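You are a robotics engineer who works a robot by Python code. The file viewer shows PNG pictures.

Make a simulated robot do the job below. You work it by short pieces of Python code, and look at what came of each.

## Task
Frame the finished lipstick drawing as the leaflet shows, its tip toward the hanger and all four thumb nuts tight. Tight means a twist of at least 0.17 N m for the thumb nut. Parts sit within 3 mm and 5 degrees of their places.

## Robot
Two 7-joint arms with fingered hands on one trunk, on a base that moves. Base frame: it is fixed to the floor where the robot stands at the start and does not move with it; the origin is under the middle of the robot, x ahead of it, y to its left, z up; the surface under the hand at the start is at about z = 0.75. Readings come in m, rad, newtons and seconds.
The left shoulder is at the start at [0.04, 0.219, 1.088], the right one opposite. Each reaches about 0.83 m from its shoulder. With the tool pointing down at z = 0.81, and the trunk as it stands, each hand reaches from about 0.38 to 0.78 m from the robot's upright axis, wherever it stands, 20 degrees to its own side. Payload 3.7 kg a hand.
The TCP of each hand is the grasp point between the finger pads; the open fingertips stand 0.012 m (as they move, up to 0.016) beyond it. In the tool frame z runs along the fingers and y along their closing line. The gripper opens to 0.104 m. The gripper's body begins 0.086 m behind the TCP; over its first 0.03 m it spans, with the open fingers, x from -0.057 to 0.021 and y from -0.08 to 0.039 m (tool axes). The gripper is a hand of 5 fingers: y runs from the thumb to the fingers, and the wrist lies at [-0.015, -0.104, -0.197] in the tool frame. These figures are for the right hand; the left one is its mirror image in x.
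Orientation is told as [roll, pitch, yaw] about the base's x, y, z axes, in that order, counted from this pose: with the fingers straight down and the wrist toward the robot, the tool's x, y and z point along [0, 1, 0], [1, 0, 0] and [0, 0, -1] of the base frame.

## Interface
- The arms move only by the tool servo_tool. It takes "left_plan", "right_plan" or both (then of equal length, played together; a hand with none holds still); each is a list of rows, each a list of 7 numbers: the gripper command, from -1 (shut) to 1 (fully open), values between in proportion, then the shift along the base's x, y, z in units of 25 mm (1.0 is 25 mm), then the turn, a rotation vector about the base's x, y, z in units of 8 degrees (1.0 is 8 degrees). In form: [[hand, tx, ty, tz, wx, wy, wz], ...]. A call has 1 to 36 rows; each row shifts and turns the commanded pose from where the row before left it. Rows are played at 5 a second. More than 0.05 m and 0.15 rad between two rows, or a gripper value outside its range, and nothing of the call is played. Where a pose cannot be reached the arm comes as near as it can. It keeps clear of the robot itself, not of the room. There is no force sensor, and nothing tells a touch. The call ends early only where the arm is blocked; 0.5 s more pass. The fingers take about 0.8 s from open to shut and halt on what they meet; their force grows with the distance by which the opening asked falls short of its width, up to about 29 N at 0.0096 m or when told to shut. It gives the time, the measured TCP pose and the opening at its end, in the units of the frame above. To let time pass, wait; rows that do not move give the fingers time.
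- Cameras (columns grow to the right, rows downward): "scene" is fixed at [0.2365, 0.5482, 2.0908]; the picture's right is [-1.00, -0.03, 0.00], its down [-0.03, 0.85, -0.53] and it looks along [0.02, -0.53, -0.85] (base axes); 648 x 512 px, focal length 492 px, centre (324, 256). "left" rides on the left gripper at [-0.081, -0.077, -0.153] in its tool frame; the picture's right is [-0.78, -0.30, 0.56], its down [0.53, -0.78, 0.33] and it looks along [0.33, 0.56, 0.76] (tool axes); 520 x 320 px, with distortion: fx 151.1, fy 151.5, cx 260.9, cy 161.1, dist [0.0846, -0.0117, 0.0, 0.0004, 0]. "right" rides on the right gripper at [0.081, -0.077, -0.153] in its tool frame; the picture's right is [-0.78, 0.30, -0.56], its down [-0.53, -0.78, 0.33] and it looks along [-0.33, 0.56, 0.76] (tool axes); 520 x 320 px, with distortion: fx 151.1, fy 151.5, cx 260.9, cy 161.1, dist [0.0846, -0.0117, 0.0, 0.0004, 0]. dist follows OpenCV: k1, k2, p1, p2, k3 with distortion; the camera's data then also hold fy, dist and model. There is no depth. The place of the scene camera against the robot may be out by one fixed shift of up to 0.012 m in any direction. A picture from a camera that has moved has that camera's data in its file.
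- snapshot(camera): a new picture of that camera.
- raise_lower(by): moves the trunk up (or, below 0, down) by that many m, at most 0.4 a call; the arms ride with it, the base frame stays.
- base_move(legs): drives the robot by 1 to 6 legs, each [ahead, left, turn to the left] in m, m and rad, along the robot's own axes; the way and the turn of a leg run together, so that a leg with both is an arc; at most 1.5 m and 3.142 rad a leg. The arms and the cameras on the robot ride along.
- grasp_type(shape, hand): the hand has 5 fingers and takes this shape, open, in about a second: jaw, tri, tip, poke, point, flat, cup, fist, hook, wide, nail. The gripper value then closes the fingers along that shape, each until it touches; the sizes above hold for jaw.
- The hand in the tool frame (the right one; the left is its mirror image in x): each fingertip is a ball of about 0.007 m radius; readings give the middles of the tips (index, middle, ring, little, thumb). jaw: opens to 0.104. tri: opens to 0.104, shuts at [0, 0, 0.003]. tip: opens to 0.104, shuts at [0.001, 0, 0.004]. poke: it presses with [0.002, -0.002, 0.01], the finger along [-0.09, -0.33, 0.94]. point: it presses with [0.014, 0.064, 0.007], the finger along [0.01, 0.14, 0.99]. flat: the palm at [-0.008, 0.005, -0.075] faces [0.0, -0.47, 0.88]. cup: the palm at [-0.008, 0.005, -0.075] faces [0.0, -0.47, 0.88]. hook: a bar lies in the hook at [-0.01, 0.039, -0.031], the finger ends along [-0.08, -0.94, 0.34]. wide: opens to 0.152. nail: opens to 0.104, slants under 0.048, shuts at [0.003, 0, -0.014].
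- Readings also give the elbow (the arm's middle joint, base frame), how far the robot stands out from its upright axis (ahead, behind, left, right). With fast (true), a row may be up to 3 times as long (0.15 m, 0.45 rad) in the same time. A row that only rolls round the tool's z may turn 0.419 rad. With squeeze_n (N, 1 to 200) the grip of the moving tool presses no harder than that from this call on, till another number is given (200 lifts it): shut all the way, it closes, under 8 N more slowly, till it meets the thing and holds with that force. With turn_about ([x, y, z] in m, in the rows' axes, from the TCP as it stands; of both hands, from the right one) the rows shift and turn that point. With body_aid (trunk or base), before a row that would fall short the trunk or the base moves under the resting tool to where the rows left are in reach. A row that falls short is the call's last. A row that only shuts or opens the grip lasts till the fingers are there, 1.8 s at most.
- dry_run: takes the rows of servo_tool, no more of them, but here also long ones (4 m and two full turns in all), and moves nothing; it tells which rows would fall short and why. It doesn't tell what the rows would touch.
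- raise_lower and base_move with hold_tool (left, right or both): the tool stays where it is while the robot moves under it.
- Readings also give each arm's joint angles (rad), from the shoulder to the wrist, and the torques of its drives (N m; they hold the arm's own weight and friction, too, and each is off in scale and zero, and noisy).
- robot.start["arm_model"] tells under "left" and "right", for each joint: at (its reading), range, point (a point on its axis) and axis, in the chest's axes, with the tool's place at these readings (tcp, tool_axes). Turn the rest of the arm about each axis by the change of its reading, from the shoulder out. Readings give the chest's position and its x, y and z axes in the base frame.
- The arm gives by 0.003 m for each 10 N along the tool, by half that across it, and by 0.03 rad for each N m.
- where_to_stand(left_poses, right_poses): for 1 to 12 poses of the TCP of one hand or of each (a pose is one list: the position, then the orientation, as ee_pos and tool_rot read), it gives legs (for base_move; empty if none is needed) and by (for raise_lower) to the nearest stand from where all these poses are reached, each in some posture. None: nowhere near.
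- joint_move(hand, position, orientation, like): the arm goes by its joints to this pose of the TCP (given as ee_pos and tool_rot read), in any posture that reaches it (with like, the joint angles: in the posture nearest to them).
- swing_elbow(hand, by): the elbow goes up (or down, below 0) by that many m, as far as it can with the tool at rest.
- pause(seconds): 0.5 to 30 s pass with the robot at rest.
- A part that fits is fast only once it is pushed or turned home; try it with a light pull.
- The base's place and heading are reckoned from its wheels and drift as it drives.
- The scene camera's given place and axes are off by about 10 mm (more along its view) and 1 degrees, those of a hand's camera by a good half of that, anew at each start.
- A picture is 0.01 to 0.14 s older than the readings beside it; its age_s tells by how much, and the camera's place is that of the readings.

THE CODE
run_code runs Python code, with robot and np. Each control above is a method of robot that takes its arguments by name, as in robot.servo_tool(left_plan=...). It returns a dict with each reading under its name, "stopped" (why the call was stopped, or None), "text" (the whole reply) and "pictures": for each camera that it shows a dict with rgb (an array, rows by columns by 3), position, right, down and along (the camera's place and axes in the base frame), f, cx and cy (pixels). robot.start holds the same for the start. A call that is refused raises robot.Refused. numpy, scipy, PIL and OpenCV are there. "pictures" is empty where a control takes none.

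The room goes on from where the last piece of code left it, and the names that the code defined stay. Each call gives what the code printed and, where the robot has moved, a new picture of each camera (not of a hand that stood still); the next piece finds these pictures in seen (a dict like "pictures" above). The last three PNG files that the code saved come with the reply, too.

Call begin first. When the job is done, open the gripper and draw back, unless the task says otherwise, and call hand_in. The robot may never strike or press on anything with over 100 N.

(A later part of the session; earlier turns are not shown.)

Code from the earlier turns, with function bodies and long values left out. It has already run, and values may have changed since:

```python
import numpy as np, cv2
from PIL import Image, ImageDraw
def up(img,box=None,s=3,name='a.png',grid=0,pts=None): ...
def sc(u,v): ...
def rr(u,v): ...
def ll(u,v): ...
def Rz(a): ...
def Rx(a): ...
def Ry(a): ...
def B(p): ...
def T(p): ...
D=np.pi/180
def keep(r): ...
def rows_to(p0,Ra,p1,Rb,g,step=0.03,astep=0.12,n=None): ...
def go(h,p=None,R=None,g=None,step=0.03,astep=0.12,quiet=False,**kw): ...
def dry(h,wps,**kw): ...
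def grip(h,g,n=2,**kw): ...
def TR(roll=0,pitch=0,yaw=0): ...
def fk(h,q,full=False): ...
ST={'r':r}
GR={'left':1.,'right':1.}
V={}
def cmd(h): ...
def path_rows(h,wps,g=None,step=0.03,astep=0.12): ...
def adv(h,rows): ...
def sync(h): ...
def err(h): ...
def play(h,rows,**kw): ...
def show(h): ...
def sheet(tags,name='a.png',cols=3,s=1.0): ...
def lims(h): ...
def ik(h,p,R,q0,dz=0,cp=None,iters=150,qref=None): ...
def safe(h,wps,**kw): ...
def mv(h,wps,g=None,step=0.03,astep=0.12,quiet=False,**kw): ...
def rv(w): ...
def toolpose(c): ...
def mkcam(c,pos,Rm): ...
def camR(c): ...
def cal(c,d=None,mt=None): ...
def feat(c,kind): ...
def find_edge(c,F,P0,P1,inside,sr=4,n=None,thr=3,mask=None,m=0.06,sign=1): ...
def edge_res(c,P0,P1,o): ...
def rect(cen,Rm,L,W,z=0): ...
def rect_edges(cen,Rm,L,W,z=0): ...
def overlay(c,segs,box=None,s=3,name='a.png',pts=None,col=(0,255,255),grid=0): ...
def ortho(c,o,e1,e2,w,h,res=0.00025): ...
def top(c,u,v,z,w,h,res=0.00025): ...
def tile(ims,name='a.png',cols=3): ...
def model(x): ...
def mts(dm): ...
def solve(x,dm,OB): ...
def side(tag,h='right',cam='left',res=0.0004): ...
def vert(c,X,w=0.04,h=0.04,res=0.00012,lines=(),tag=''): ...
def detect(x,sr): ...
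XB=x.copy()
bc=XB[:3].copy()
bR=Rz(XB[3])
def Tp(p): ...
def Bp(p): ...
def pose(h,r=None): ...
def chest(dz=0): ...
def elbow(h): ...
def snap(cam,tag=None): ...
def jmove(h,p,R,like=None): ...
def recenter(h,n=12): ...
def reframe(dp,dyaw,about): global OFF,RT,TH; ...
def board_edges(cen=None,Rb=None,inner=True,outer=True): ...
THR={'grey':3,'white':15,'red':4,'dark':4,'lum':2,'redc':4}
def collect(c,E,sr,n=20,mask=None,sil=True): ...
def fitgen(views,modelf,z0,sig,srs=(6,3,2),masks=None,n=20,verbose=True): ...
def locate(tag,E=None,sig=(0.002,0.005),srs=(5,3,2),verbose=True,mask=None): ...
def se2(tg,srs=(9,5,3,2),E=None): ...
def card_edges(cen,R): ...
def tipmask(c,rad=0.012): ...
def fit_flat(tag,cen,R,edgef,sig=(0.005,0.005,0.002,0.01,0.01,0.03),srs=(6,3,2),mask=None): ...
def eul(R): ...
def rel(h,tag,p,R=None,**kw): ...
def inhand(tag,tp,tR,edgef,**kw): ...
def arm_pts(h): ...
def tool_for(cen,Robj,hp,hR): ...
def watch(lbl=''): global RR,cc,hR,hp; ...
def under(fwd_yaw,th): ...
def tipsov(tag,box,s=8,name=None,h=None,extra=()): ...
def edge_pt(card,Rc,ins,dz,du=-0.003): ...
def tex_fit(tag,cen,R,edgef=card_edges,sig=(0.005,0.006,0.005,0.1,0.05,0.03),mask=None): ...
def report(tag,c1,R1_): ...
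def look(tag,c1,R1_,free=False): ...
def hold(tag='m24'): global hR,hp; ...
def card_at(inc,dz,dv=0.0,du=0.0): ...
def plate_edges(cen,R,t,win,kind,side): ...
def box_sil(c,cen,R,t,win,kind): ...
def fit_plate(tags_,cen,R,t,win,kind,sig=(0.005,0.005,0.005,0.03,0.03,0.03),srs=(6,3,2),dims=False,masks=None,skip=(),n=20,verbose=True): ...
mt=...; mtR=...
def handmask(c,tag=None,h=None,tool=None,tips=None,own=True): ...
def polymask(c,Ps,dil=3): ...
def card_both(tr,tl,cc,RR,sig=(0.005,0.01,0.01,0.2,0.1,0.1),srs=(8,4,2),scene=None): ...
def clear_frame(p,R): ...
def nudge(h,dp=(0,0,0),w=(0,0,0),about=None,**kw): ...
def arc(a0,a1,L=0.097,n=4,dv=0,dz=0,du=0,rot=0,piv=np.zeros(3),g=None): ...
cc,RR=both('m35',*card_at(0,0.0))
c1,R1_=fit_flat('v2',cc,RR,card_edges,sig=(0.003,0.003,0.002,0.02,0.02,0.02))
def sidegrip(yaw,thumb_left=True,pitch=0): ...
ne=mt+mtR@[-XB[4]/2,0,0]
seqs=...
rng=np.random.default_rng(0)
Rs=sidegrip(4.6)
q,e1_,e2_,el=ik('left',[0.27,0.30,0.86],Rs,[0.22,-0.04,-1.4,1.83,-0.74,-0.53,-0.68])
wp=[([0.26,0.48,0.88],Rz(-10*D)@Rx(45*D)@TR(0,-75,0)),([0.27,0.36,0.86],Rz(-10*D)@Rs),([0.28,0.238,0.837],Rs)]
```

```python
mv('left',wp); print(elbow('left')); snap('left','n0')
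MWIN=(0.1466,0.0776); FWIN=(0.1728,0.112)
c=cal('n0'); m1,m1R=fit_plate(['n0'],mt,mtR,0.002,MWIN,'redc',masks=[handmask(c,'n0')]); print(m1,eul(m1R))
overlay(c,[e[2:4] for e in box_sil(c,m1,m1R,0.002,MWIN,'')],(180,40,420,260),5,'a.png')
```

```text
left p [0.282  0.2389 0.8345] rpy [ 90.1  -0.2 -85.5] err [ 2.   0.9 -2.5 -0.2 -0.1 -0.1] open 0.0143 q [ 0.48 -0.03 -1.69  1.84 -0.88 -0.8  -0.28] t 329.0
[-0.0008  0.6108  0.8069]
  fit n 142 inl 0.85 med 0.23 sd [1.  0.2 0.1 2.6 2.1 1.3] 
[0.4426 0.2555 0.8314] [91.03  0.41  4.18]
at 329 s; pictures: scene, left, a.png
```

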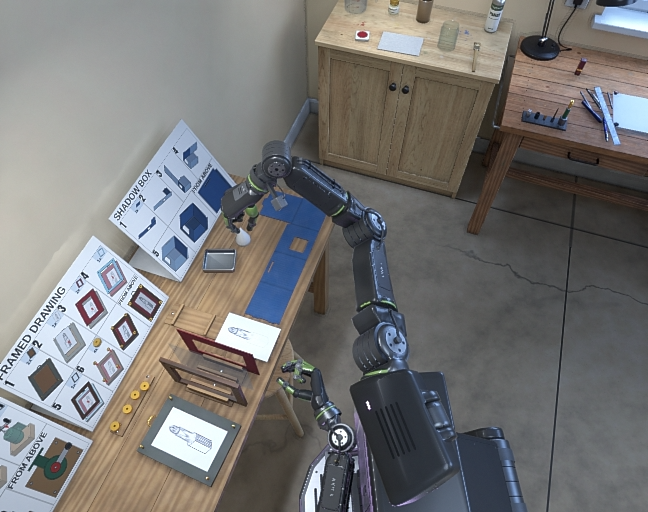

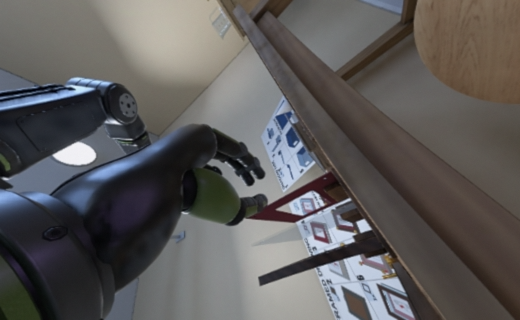

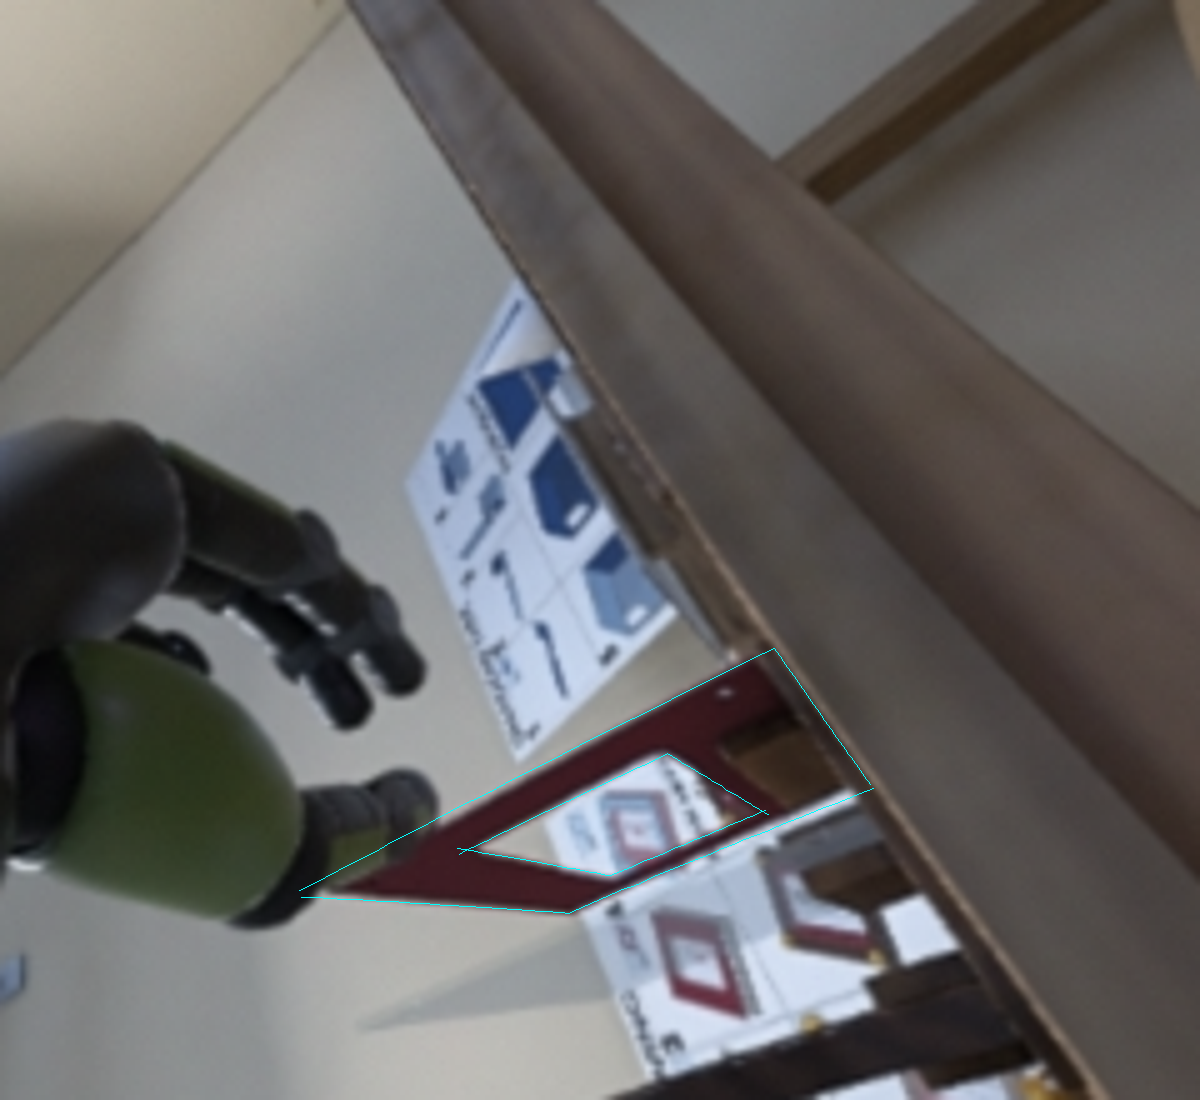

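```python
def near_edge(cen,R,ins=0,dy=0): return cen+R@[-XB[4]/2+ins,dy,0]
c=cal('n0'); m1,m1R=fit_plate(['n0'],mt,mtR,0.002,MWIN,'dark',masks=[handmask(c,'n0')],skip=(1,5),sig=(0.003,0.003,0.003,0.006,0.006,0.006),srs=(4,2,1.5)); print(m1,eul(m1R),near_edge(m1,m1R))
rel('left','n0',near_edge(m1,m1R,-0.028),Rs,step=0.015); snap('left','n1')
c=cal('n1'); m1,m1R=fit_plate(['n1'],m1,m1R,0.002,MWIN,'dark',masks=[handmask(c,'n1')],skip=(1,5),sig=(0.003,0.003,0.003,0.006,0.006,0.006),srs=(4,2,1.5)); print(m1,eul(m1R),near_edge(m1,m1R))
print(V['n1']['tips']*1000)
tipsov('n1',(200,90,400,260),6,'a.png',extra=[e[2:4] for e in box_sil(c,m1,m1R,0.002,MWIN,'')])
```

```text
fit n 110 inl 0.97 med 0.21 sd [2.1 0.4 0.9 2.7 4.3 1.7] 
[0.4665 0.2513 0.8403] [89.79  0.21  4.85] [0.3586 0.2421 0.8407]
left p [0.3311 0.2408 0.8409] rpy [ 89.8   0.2 -85.6] err [ 1.4  1.5 -1.1  0.1  0.2 -0.2] open 0.0143 q [ 0.52 -0.08 -1.58  1.74 -0.77 -0.69 -0.33] t 330.8
  fit n 90 inl 1.00 med 0.22 sd [1.9 0.4 0.9 2.7 4.6 2.2] 
[0.4668 0.25   0.8413] [89.83  0.41  5.27] [0.3589 0.24   0.8421]
[[ -9.   15.    4.2]
 [  9.4  15.2   4. ]
 [ 25.5  -6.7 -56.4]
 [ 35.8  -7.3 -62.3]
 [ -0.1 -15.9   2.7]]
at 331 s; pictures: scene, left, a.png
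```

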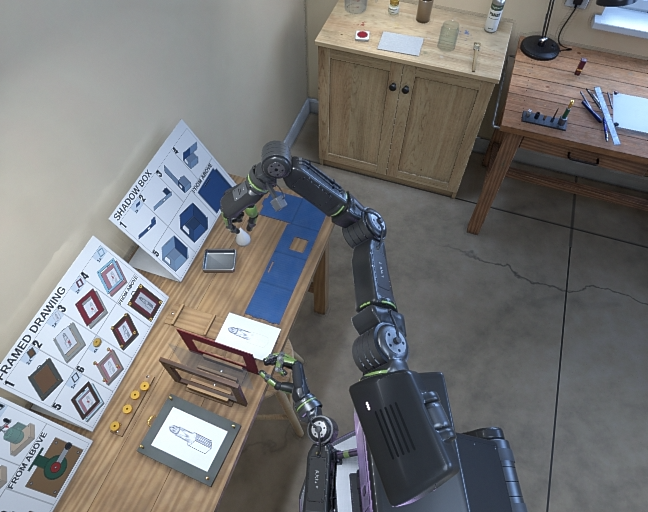

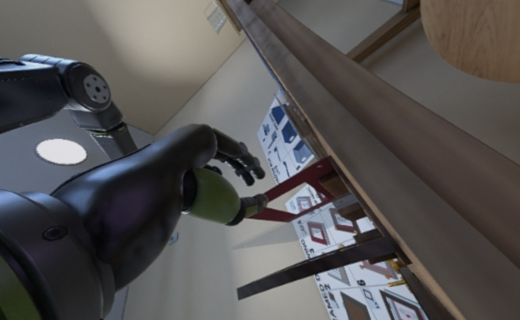

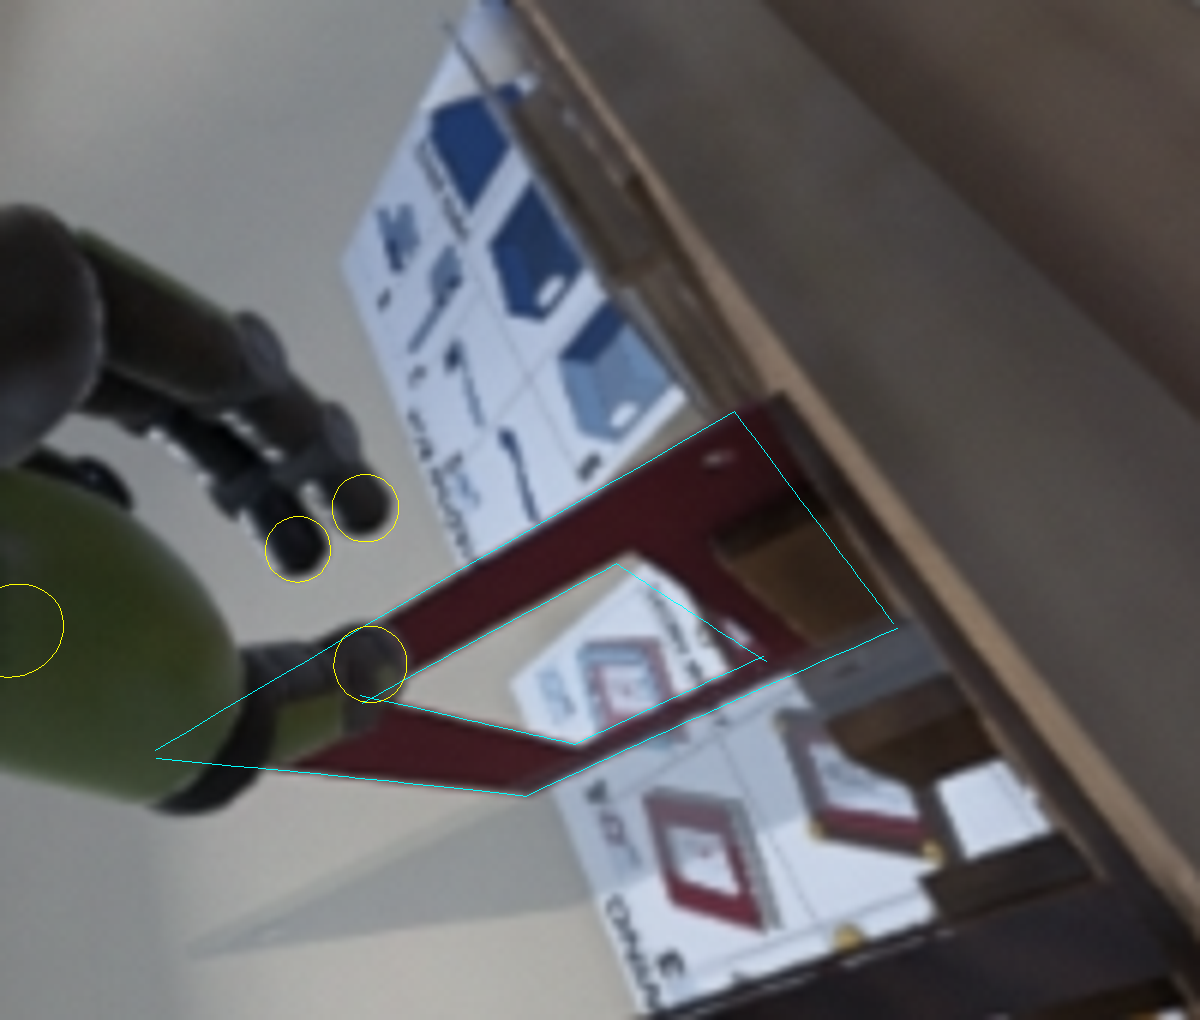

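```python
def lfit(tag,cen,R,t=0.002,win=MWIN,kind='dark',skip=(1,),sig=(0.004,0.004,0.004,0.008,0.008,0.008),srs=(5,3,2),**kw):
    c=cal(tag); return fit_plate([tag],cen,R,t,win,kind,masks=[handmask(c,tag)],skip=skip,sig=sig,srs=srs,n=30,**kw)
for t in ('n0','n1'):
    m1,m1R=lfit(t,mt+[0,-0.002,0],mtR); print(m1,eul(m1R),near_edge(m1,m1R))
tipsov('n1',(200,90,400,260),5,'a.png',extra=[e[2:4] for e in box_sil(c,m1,m1R,0.002,MWIN,'')])
rel('left','n1',near_edge(m1,m1R,0.004),Rs,step=0.008); snap('left','n2')
m1,m1R=lfit('n2',m1,m1R); p,R=cal('n2')['tool']; print(m1,eul(m1R),'near edge in tool',R.T@(near_edge(m1,m1R)-p))
tipsov('n2',(200,90,400,260),5,'b.png',extra=[e[2:4] for e in box_sil(cal('n2'),m1,m1R,0.002,MWIN,'')])
```

```text
fit n 188 inl 0.96 med 0.34 sd [1.4 0.2 0.4 2.5 3.1 1.2] 
[0.4567 0.2531 0.8352] [89.89 -0.11  4.54] [0.3488 0.2445 0.8349]
  fit n 166 inl 0.95 med 0.28 sd [1.2 0.2 0.3 2.4 2.6 1.4] 
[0.4563 0.2523 0.8352] [89.74 -0.06  4.64] [0.3483 0.2436 0.8351]
left p [0.3517 0.243  0.8342] rpy [ 90.   -0.1 -85.5] err [ 0.1 -0.2 -1.5 -0.   0.1 -0.2] open 0.0143 q [ 0.53 -0.09 -1.54  1.66 -0.79 -0.62 -0.29] t 331.9
  fit n 141 inl 0.87 med 0.20 sd [1.4 0.3 0.4 2.9 2.5 1.7] 
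[0.4566 0.2535 0.8335] [90.   -0.09  4.51] near edge in tool [-0.0016 -0.0021 -0.0029]
at 332 s; pictures: scene, left, a.png, b.png
```

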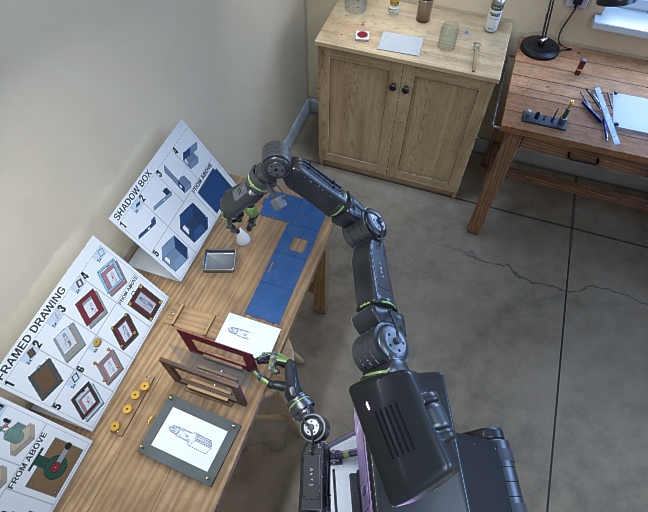

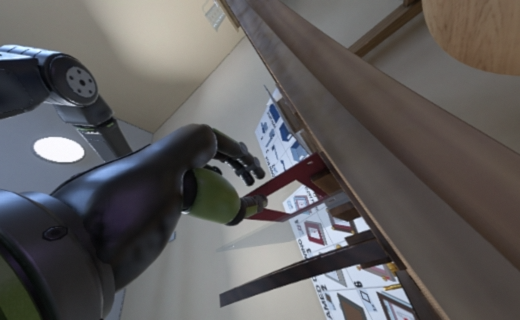

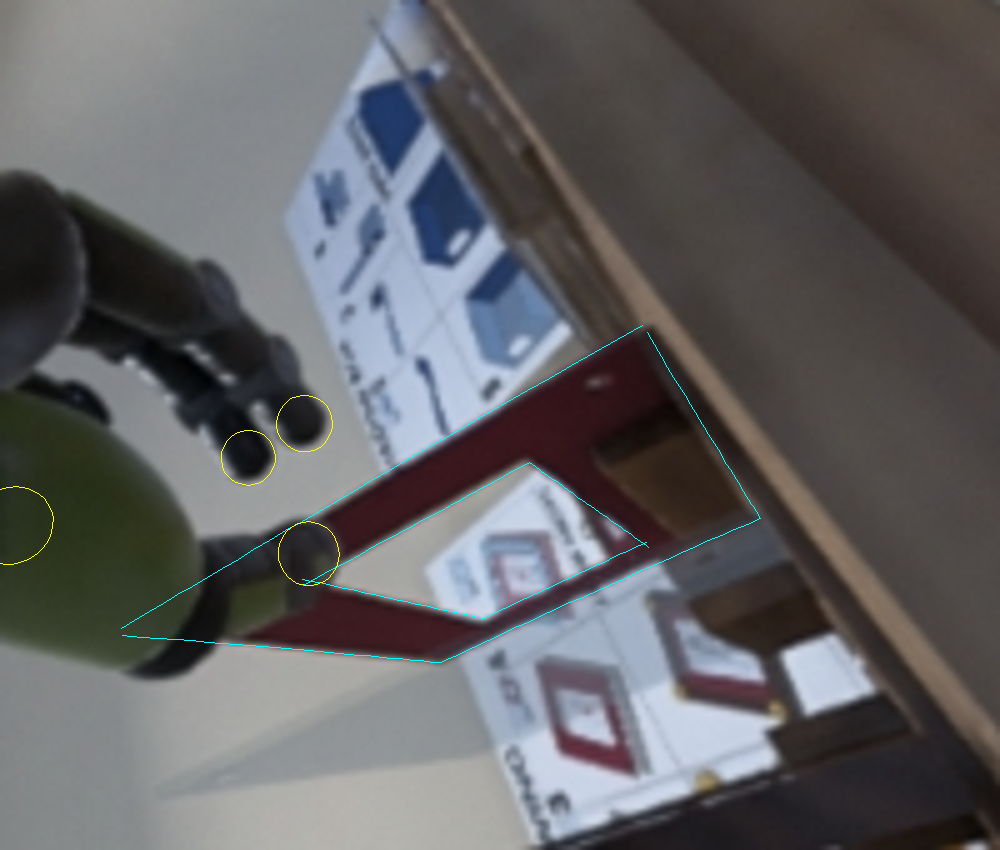

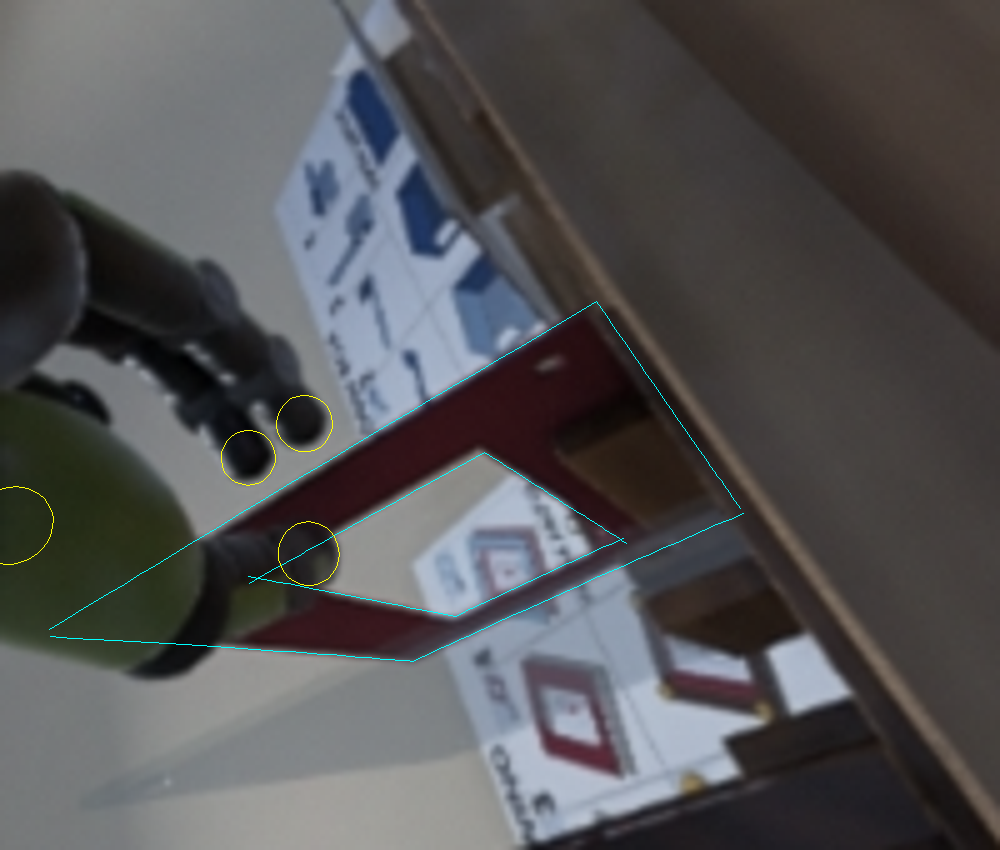

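```python
Rv=Rz(80*D)@TR(0,-45,0)
mv('right',[([0.47,0.08,1.02],Rz(65*D)@TR(0,-25,0)),([0.45,0.14,0.93],Rv)]); snap('right','n3'); print(elbow('right'))
c=cal('n3'); lt=cal('n2')['tool']
m2,m2R=fit_plate(['n3'],mt,mtR,0.002,MWIN,'redc',masks=[handmask(c,'n3')|handmask(c,'n2','left',lt)],sig=(0.004,0.004,0.004,0.008,0.008,0.008)); print(m2,eul(m2R))
im=Image.fromarray(ortho(c,near_edge(m2,m2R)+m2R@[0,0,0.008],m2R[:,0],m2R[:,1],0.12,0.18,0.0002)); d=ImageDraw.Draw(im)
for k in range(-5,6): d.line([300+k*50,0,300+k*50,15],fill=(0,255,255))
im.save('a.png')
```

```text
right p [0.452  0.1384 0.9318] rpy [  0.2 -45.2  79.7] err [ 2.  -1.6  1.8  0.2  0.1 -0.2] open 0.0132 q [ 2.29  1.92 -2.3   1.59  2.78 -1.16 -1.55] t 334.3
[ 0.1371 -0.1186  1.0146]
  fit n 97 inl 0.84 med 0.31 sd [0.2 0.6 0.3 4.2 2.2 3.2] 
[0.4629 0.256  0.8354] [88.5  -0.27  4.18]
at 334 s; pictures: scene, right, a.png
```

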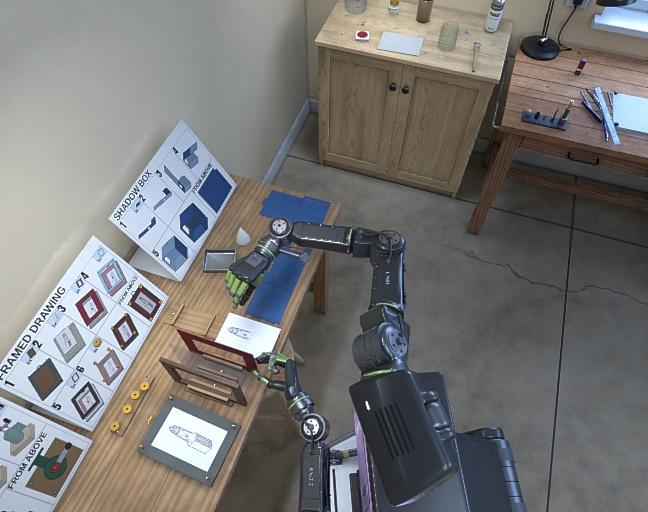

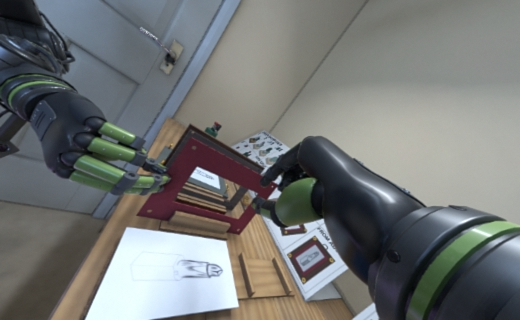

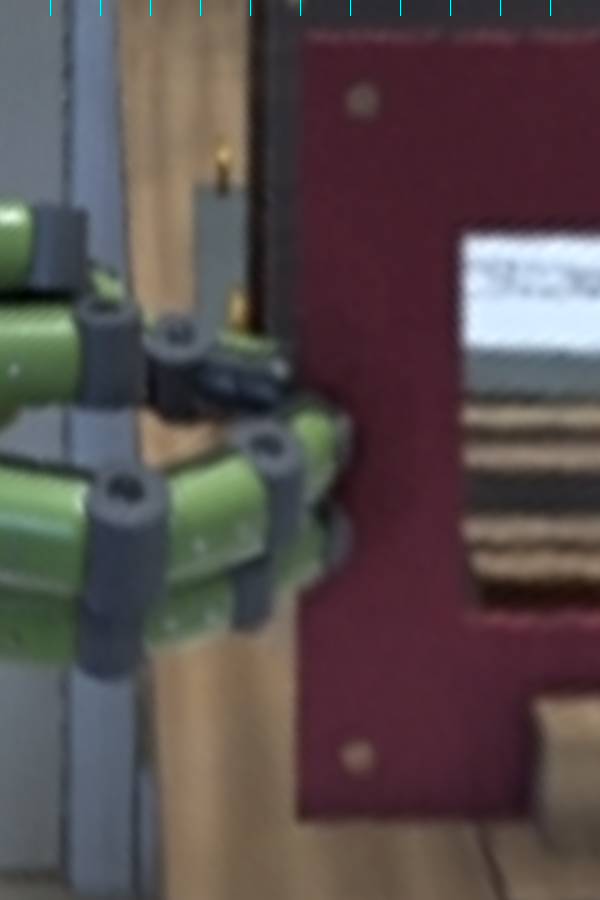

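```python
nudge('left',(0.0053,0.0018,0))
play('left',[[g,0,0,0,0,0,0] for g in (-0.8,-0.87,-1,-1,-1)],squeeze_n=200); show('left'); print(np.array(ST['r']['left_fingertips'])*1000)
def rview(tag,cen,R,t=0.002,win=MWIN,kind='redc',sig=(0.006,0.006,0.006,0.03,0.03,0.03),srs=(6,3,2),**kw):
    snap('right',tag); snap('left',tag+'l'); c=cal(tag); lt=cal(tag+'l')['tool']
    return fit_plate([tag],cen,R,t,win,kind,masks=[handmask(c,tag)|handmask(c,tag+'l','left',lt)],sig=sig,srs=srs,n=30,**kw)
m2,m2R=rview('n4',m2,m2R); print(m2,eul(m2R))
nudge('left',(0,0,0.006))
m3,m3R=rview('n5',m2+[0,0,0.004],m2R); print(m3,eul(m3R))
keep(robot.pause(seconds=2))
m3,m3R=rview('n5',m3,m3R); print(m3,eul(m3R))
overlay(cal('n5'),[e[2:4] for e in box_sil(cal('n5'),m3,m3R,0.002,MWIN,'')],(100,100,300,260),6,'a.png')
```

```text
left p [0.356  0.2448 0.8354] rpy [ 90.    0.1 -85.6] err [-0.9 -0.1 -0.3  0.1  0.1 -0.3] open 0.0001 q [ 0.55 -0.09 -1.54  1.65 -0.78 -0.61 -0.29] t 337.2
[[ -9.2   6.    4. ]
 [  8.6   6.2   2.9]
 [ 25.   -7.  -60.7]
 [ 35.7  -7.8 -67.1]
 [ -0.9  -5.    2.2]]
  fit n 146 inl 0.92 med 0.31 sd [0.2 0.5 0.3 4.6 1.9 3.3] 
[0.4637 0.2579 0.8353] [87.03 -0.39  3.61]
  fit n 163 inl 0.79 med 0.16 sd [0.2 0.6 0.3 4.8 1.8 3.5] 
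[0.4655 0.264  0.8348] [88.64  0.58  1.8 ]
  fit n 164 inl 0.79 med 0.16 sd [0.2 0.5 0.3 4.7 1.8 3.5] 
[0.4652 0.2638 0.8352] [88.37  0.89  1.87]
at 340 s; pictures: scene, left, a.png
```

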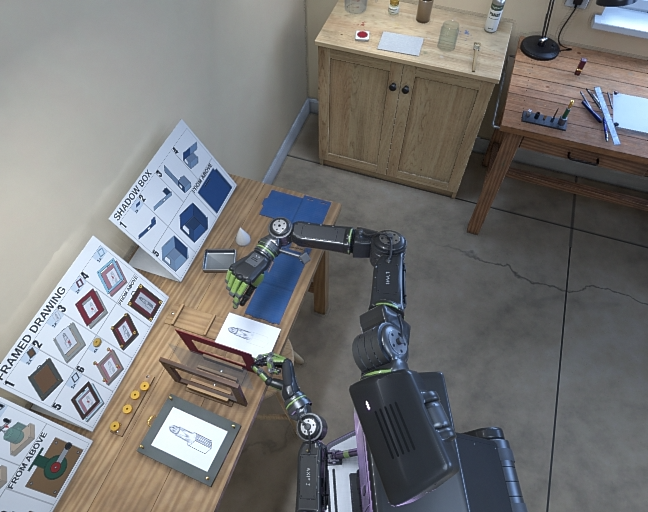

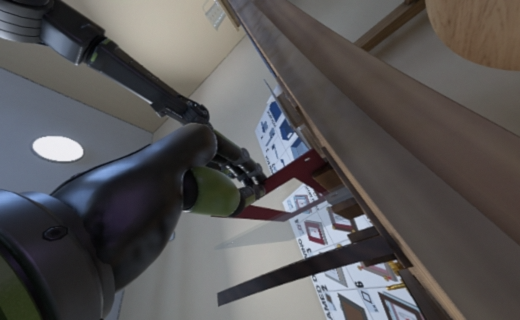

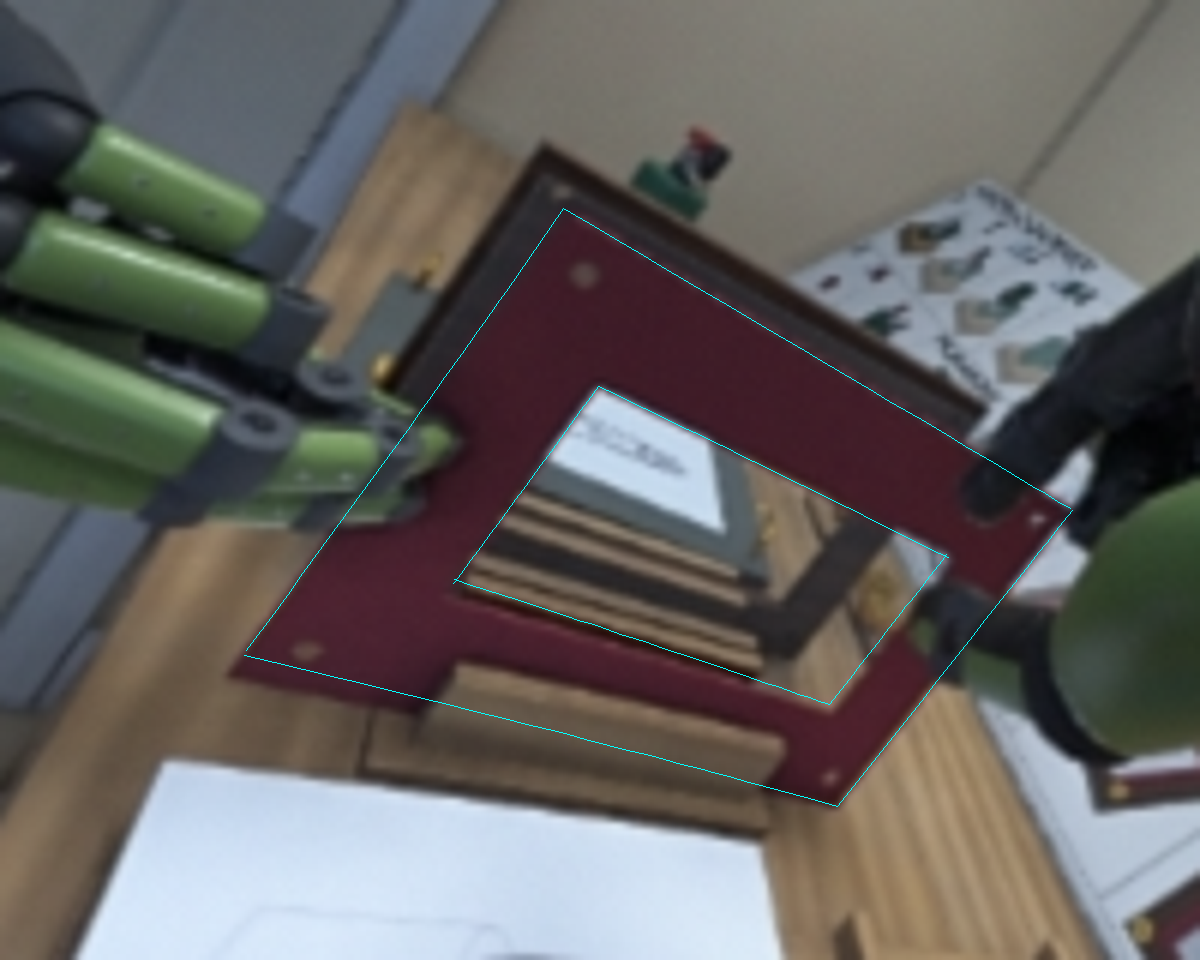

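```python
_feat0=globals().get('_feat0',feat)
def feat(c,kind):
    if kind=='mag':
        im=np.asarray(c['rgb'],float); return (im[...,0]+im[...,2])/2-im[...,1]
    return _feat0(c,kind)
THR['mag']=2
def rfit(tag,cen,R,t=0.002,win=MWIN,kind='mag',sig=(0.006,0.006,0.006,0.03,0.03,0.03),srs=(8,4,2),**kw):
    c=cal(tag); lt=cal(tag+'l')['tool']
    return fit_plate([tag],cen,R,t,win,kind,masks=[handmask(c,tag)|handmask(c,tag+'l','left',lt)],sig=sig,srs=srs,n=30,**kw)
def rview(tag,*a,**kw):
    snap('right',tag); snap('left',tag+'l'); return rfit(tag,*a,**kw)
ims=[]
for t in ('n4','n5'):
    m3,m3R=rfit(t,mt,mtR); print(m3,eul(m3R)); ims.append(overlay(cal(t),[e[2:4] for e in box_sil(cal(t),m3,m3R,0.002,MWIN,'')],(120,110,290,250),4.5,None))
tile(ims,'a.png')
fit_plate(['rc3','rn0','rc4','k0','k1','k7','k13','m10'],mt,mtR,0.002,MWIN,'mag',dims=True)
```

```text
fit n 169 inl 0.86 med 0.25 sd [0.2 0.6 0.3 4.6 1.9 3.1] 
[0.4633 0.2574 0.8364] [87.04  0.11  4.28]
  fit n 168 inl 0.86 med 0.24 sd [0.2 0.6 0.3 4.7 1.9 3. ] 
[0.4633 0.2577 0.8379] [87.11  1.41  4.29]
  fit n 986 inl 0.65 med 0.47 sd [0.  0.  0.1 0.8 0.7 0.4] ('t,win', np.float64(-0.0002656744794458884), array([0.1467, 0.0753]))
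at 340 s; pictures: a.png
```

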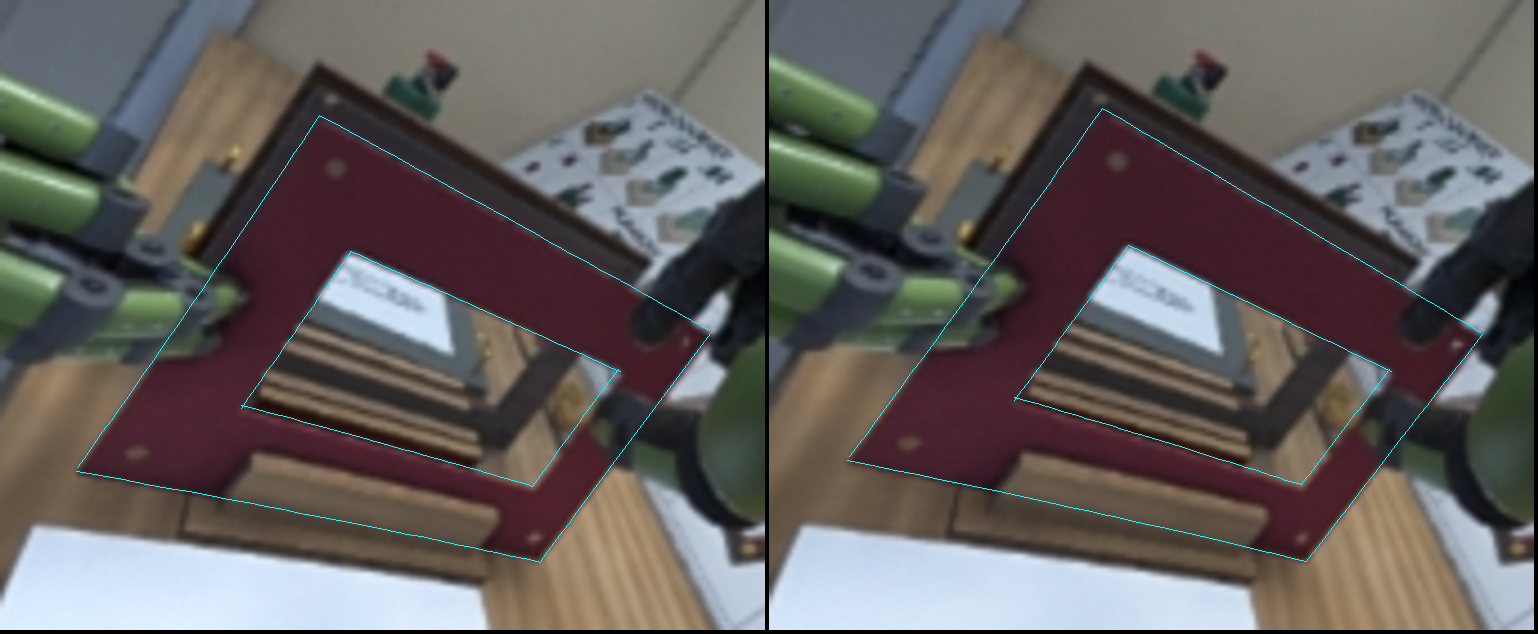

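```python
for i in range(2):
    nudge('left',(0,0,0.006))
    m3,m3R=rview('n6',m3+[0,0,0.004],m3R); print(m3,eul(m3R),np.round(np.array(ST['r']['left_fingertips'])[[0,1,4]]*1000,1).tolist(),ST['r']['left_opening'])
overlay(cal('n6'),[e[2:4] for e in box_sil(cal('n6'),m3,m3R,0.002,MWIN,'')],(100,100,300,260),6,'a.png')
```

```text
fit n 167 inl 0.82 med 0.22 sd [0.2 0.5 0.3 4.5 1.9 2.8] 
[0.4632 0.2558 0.8421] [87.34  3.11  4.57] [[-9.2, 6.0, 4.0], [8.4, 6.4, 2.5], [-0.4, -5.1, 2.1]] 0.0001
  fit n 163 inl 0.81 med 0.19 sd [0.2 0.5 0.2 4.6 2.  2.8] 
[0.4635 0.2554 0.849 ] [87.32  2.82  4.71] [[-9.9, 5.8, 4.1], [8.1, 5.8, 3.9], [-0.4, -5.1, 2.1]] 0.0001
at 342 s; pictures: scene, left, a.png
```

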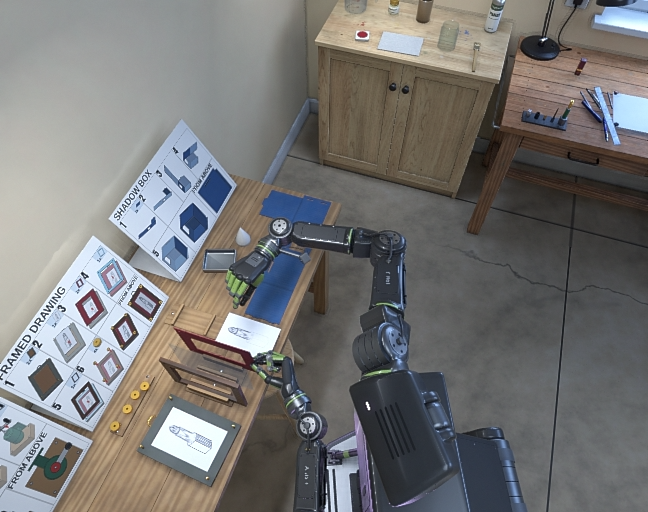

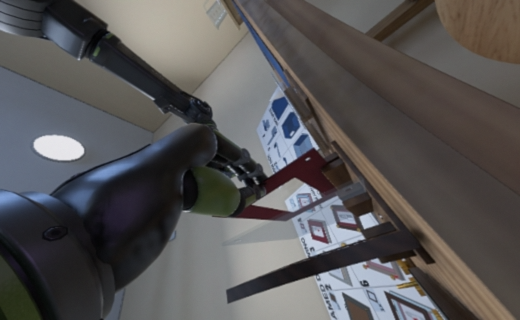

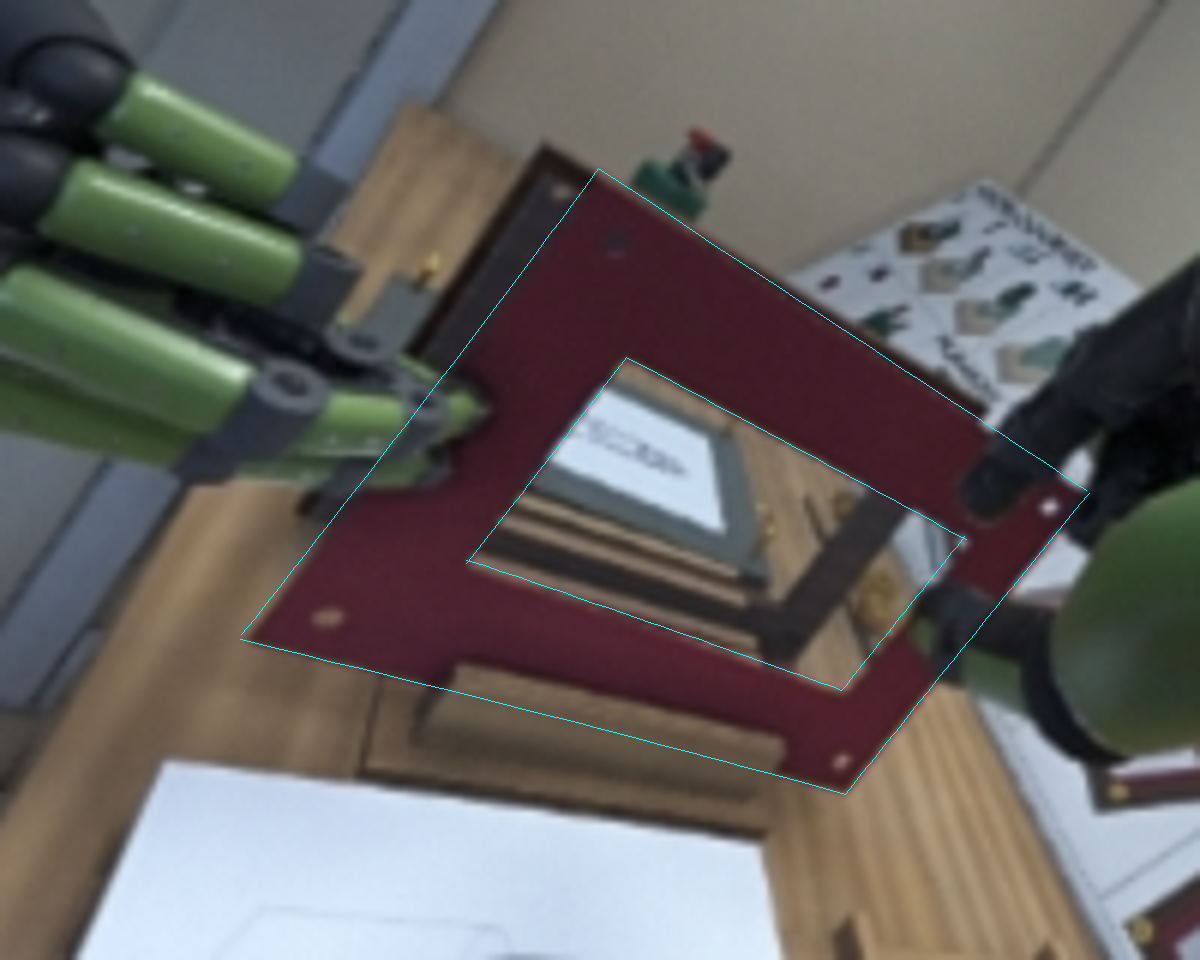

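```python
nudge('left',(0,0,0.03),step=0.008)
m3,m3R=rview('n7',m3+[0,0,0.03],m3R); print(m3,eul(m3R))
p,R=cmd('left'); mv('left',[([p[0],p[1],1.04],R)],step=0.015)
m3,m3R=rview('n8',m3+[0,0,1.04-p[2]],m3R,sig=(0.01,0.01,0.01,0.06,0.06,0.06),srs=(12,6,3,2)); print(m3,eul(m3R))
overlay(cal('n8'),[e[2:4] for e in box_sil(cal('n8'),m3,m3R,0.002,MWIN,'')],(100,0,420,220),4,'a.png')
```

```text
fit n 177 inl 0.86 med 0.17 sd [0.2 0.6 0.2 4.8 1.9 2.8] 
[0.4626 0.2735 0.8777] [91.51  2.6  11.87]
left p [0.3568 0.2463 1.0376] rpy [ 89.9  -0.  -85.4] err [-0.2  1.3 -2.4  0.1  0.2 -0.1] open 0.0001 q [ 1.27 -0.21 -1.52  1.96 -0.13 -1.1  -0.23] t 345.6
  fit n 200 inl 0.77 med 0.35 sd [0.2 0.4 0.1 5.1 1.9 2.5] 
[0.4602 0.2711 1.0339] [88.55  3.7  12.49]
at 346 s; pictures: scene, left, a.png
```

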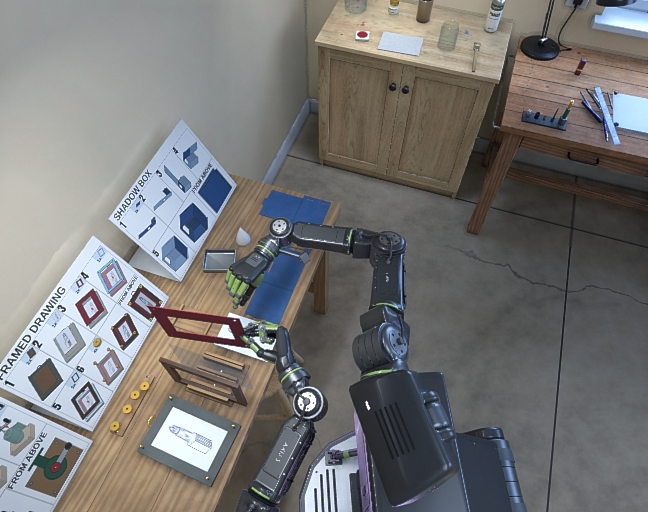

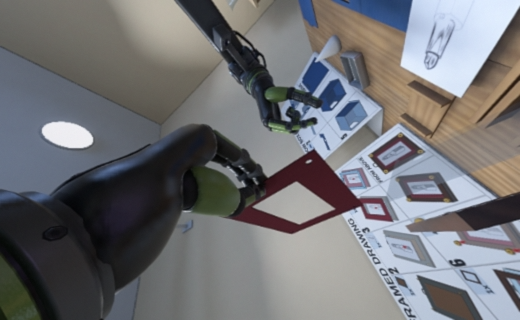

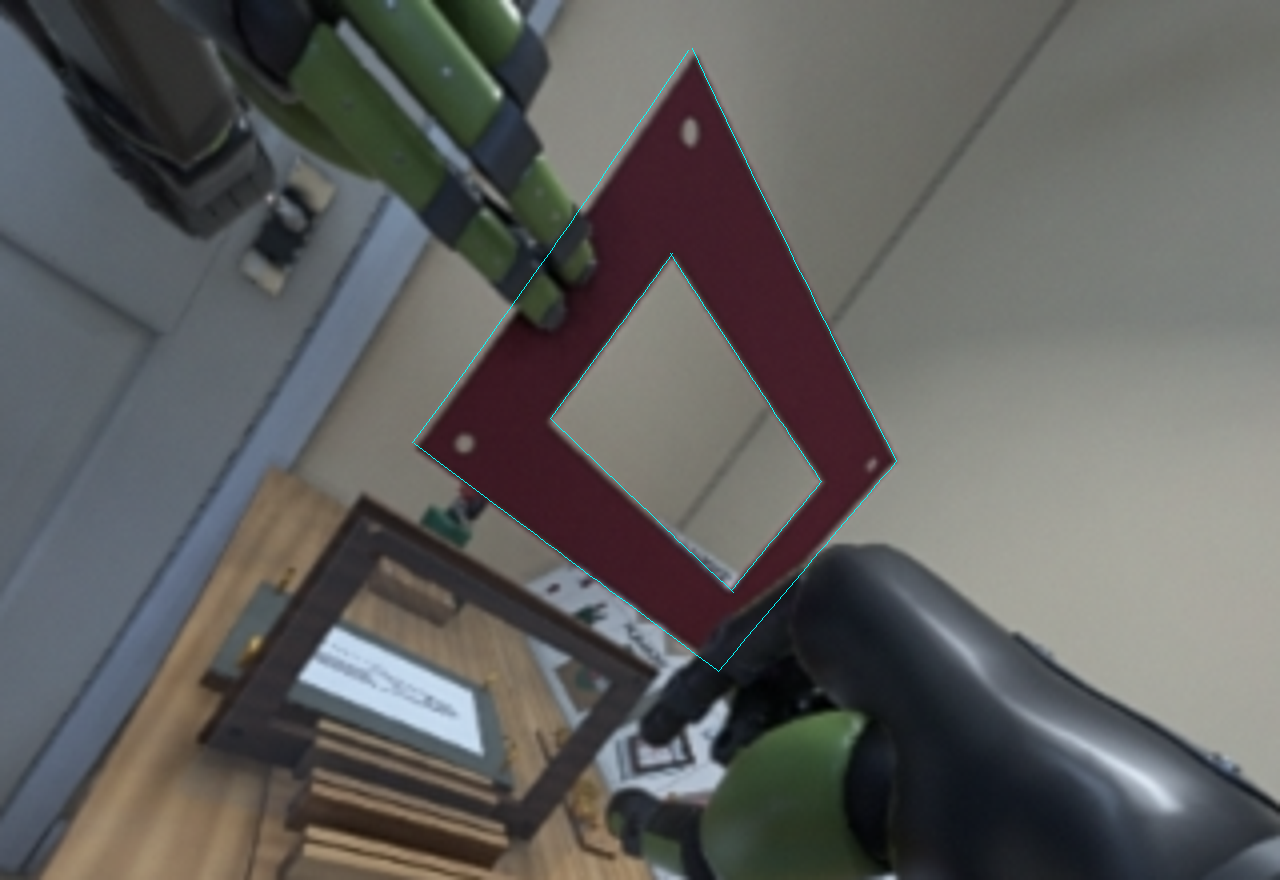

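```python
m4,m4R=rfit('n8',m3,m3R,kind='dark',srs=(3,2),dims=True,t=0.0015); print(m4,eul(m4R))
Image.fromarray(ortho(cal('n8'),m4,m4R[:,0],m4R[:,1],0.24,0.18,0.0002)).save('b.png')
p,R=cal('n8l')['tool']; hp,hR=R.T@(m4-p),R.T@m4R; print('in hand',hp,'near edge',R.T@(near_edge(m4,m4R)-p))
Ru0=under(0,0)
mv('left',[([0.35,0.36,1.04],Rx(45*D)@Rs),([0.34,0.46,1.0],Ru0),([0.335,0.466,0.90],under(0,5))],step=0.015,astep=0.06); print(elbow('left'))
snap('left','n9l'); snap('scene','n9s'); p,R=cal('n9l')['tool']
m5,m5R=p+R@hp,R@hR; print(m5,eul(m5R))
cs=[cal('n9l'),cal('n9s')]
m5,m5R=fit_plate(cs,m5,m5R,0.0015,MWIN,'mag',masks=[handmask(cs[0],'n9l'),handmask(cs[1],'n9l','left',cs[0]['tool'])],sig=(0.02,0.02,0.02,0.1,0.2,0.1),srs=(14,8,4,2)); print(m5,eul(m5R))
tile([overlay(cs[0],[e[2:4] for e in box_sil(cs[0],m5,m5R,0.002,MWIN,'')],(160,60,400,280),3.2,None),overlay(cs[1],[e[2:4] for e in box_sil(cs[1],m5,m5R,0.002,MWIN,'')],(110,370,280,512),4.5,None)],'a.png')
```

```text
fit n 201 inl 1.00 med 0.04 sd [0.2 0.4 0.1 5.5 1.2 2.3] ('t,win', np.float64(0.001401617328517512), array([0.1494, 0.079 ]))
[0.4616 0.2735 1.0335] [90.74  3.13 13.68]
in hand [-0.0053 -0.0192  0.1067] near edge [ 0.0006 -0.0023 -0.0001]
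left p [0.3356 0.467  0.8976] rpy [   1.5   85.3 -178.5] err [ 0.6  1.  -2.4 -0.1 -0.3 -0. ] open 0.0001 q [ 1.83  0.06 -2.02  2.18  0.64 -1.26 -1.17] t 353.0
[0.1329 0.7111 1.1599]
[0.4433 0.4718 0.9089] [-179.51   -4.13    3.12]
  fit n 262 inl 0.74 med 0.34 sd [0.2 0.1 0.1 2.2 1.2 1.7] 
[0.4446 0.4716 0.9024] [177.94  -2.53   0.72]
at 353 s; pictures: scene, left, b.png, a.png
```

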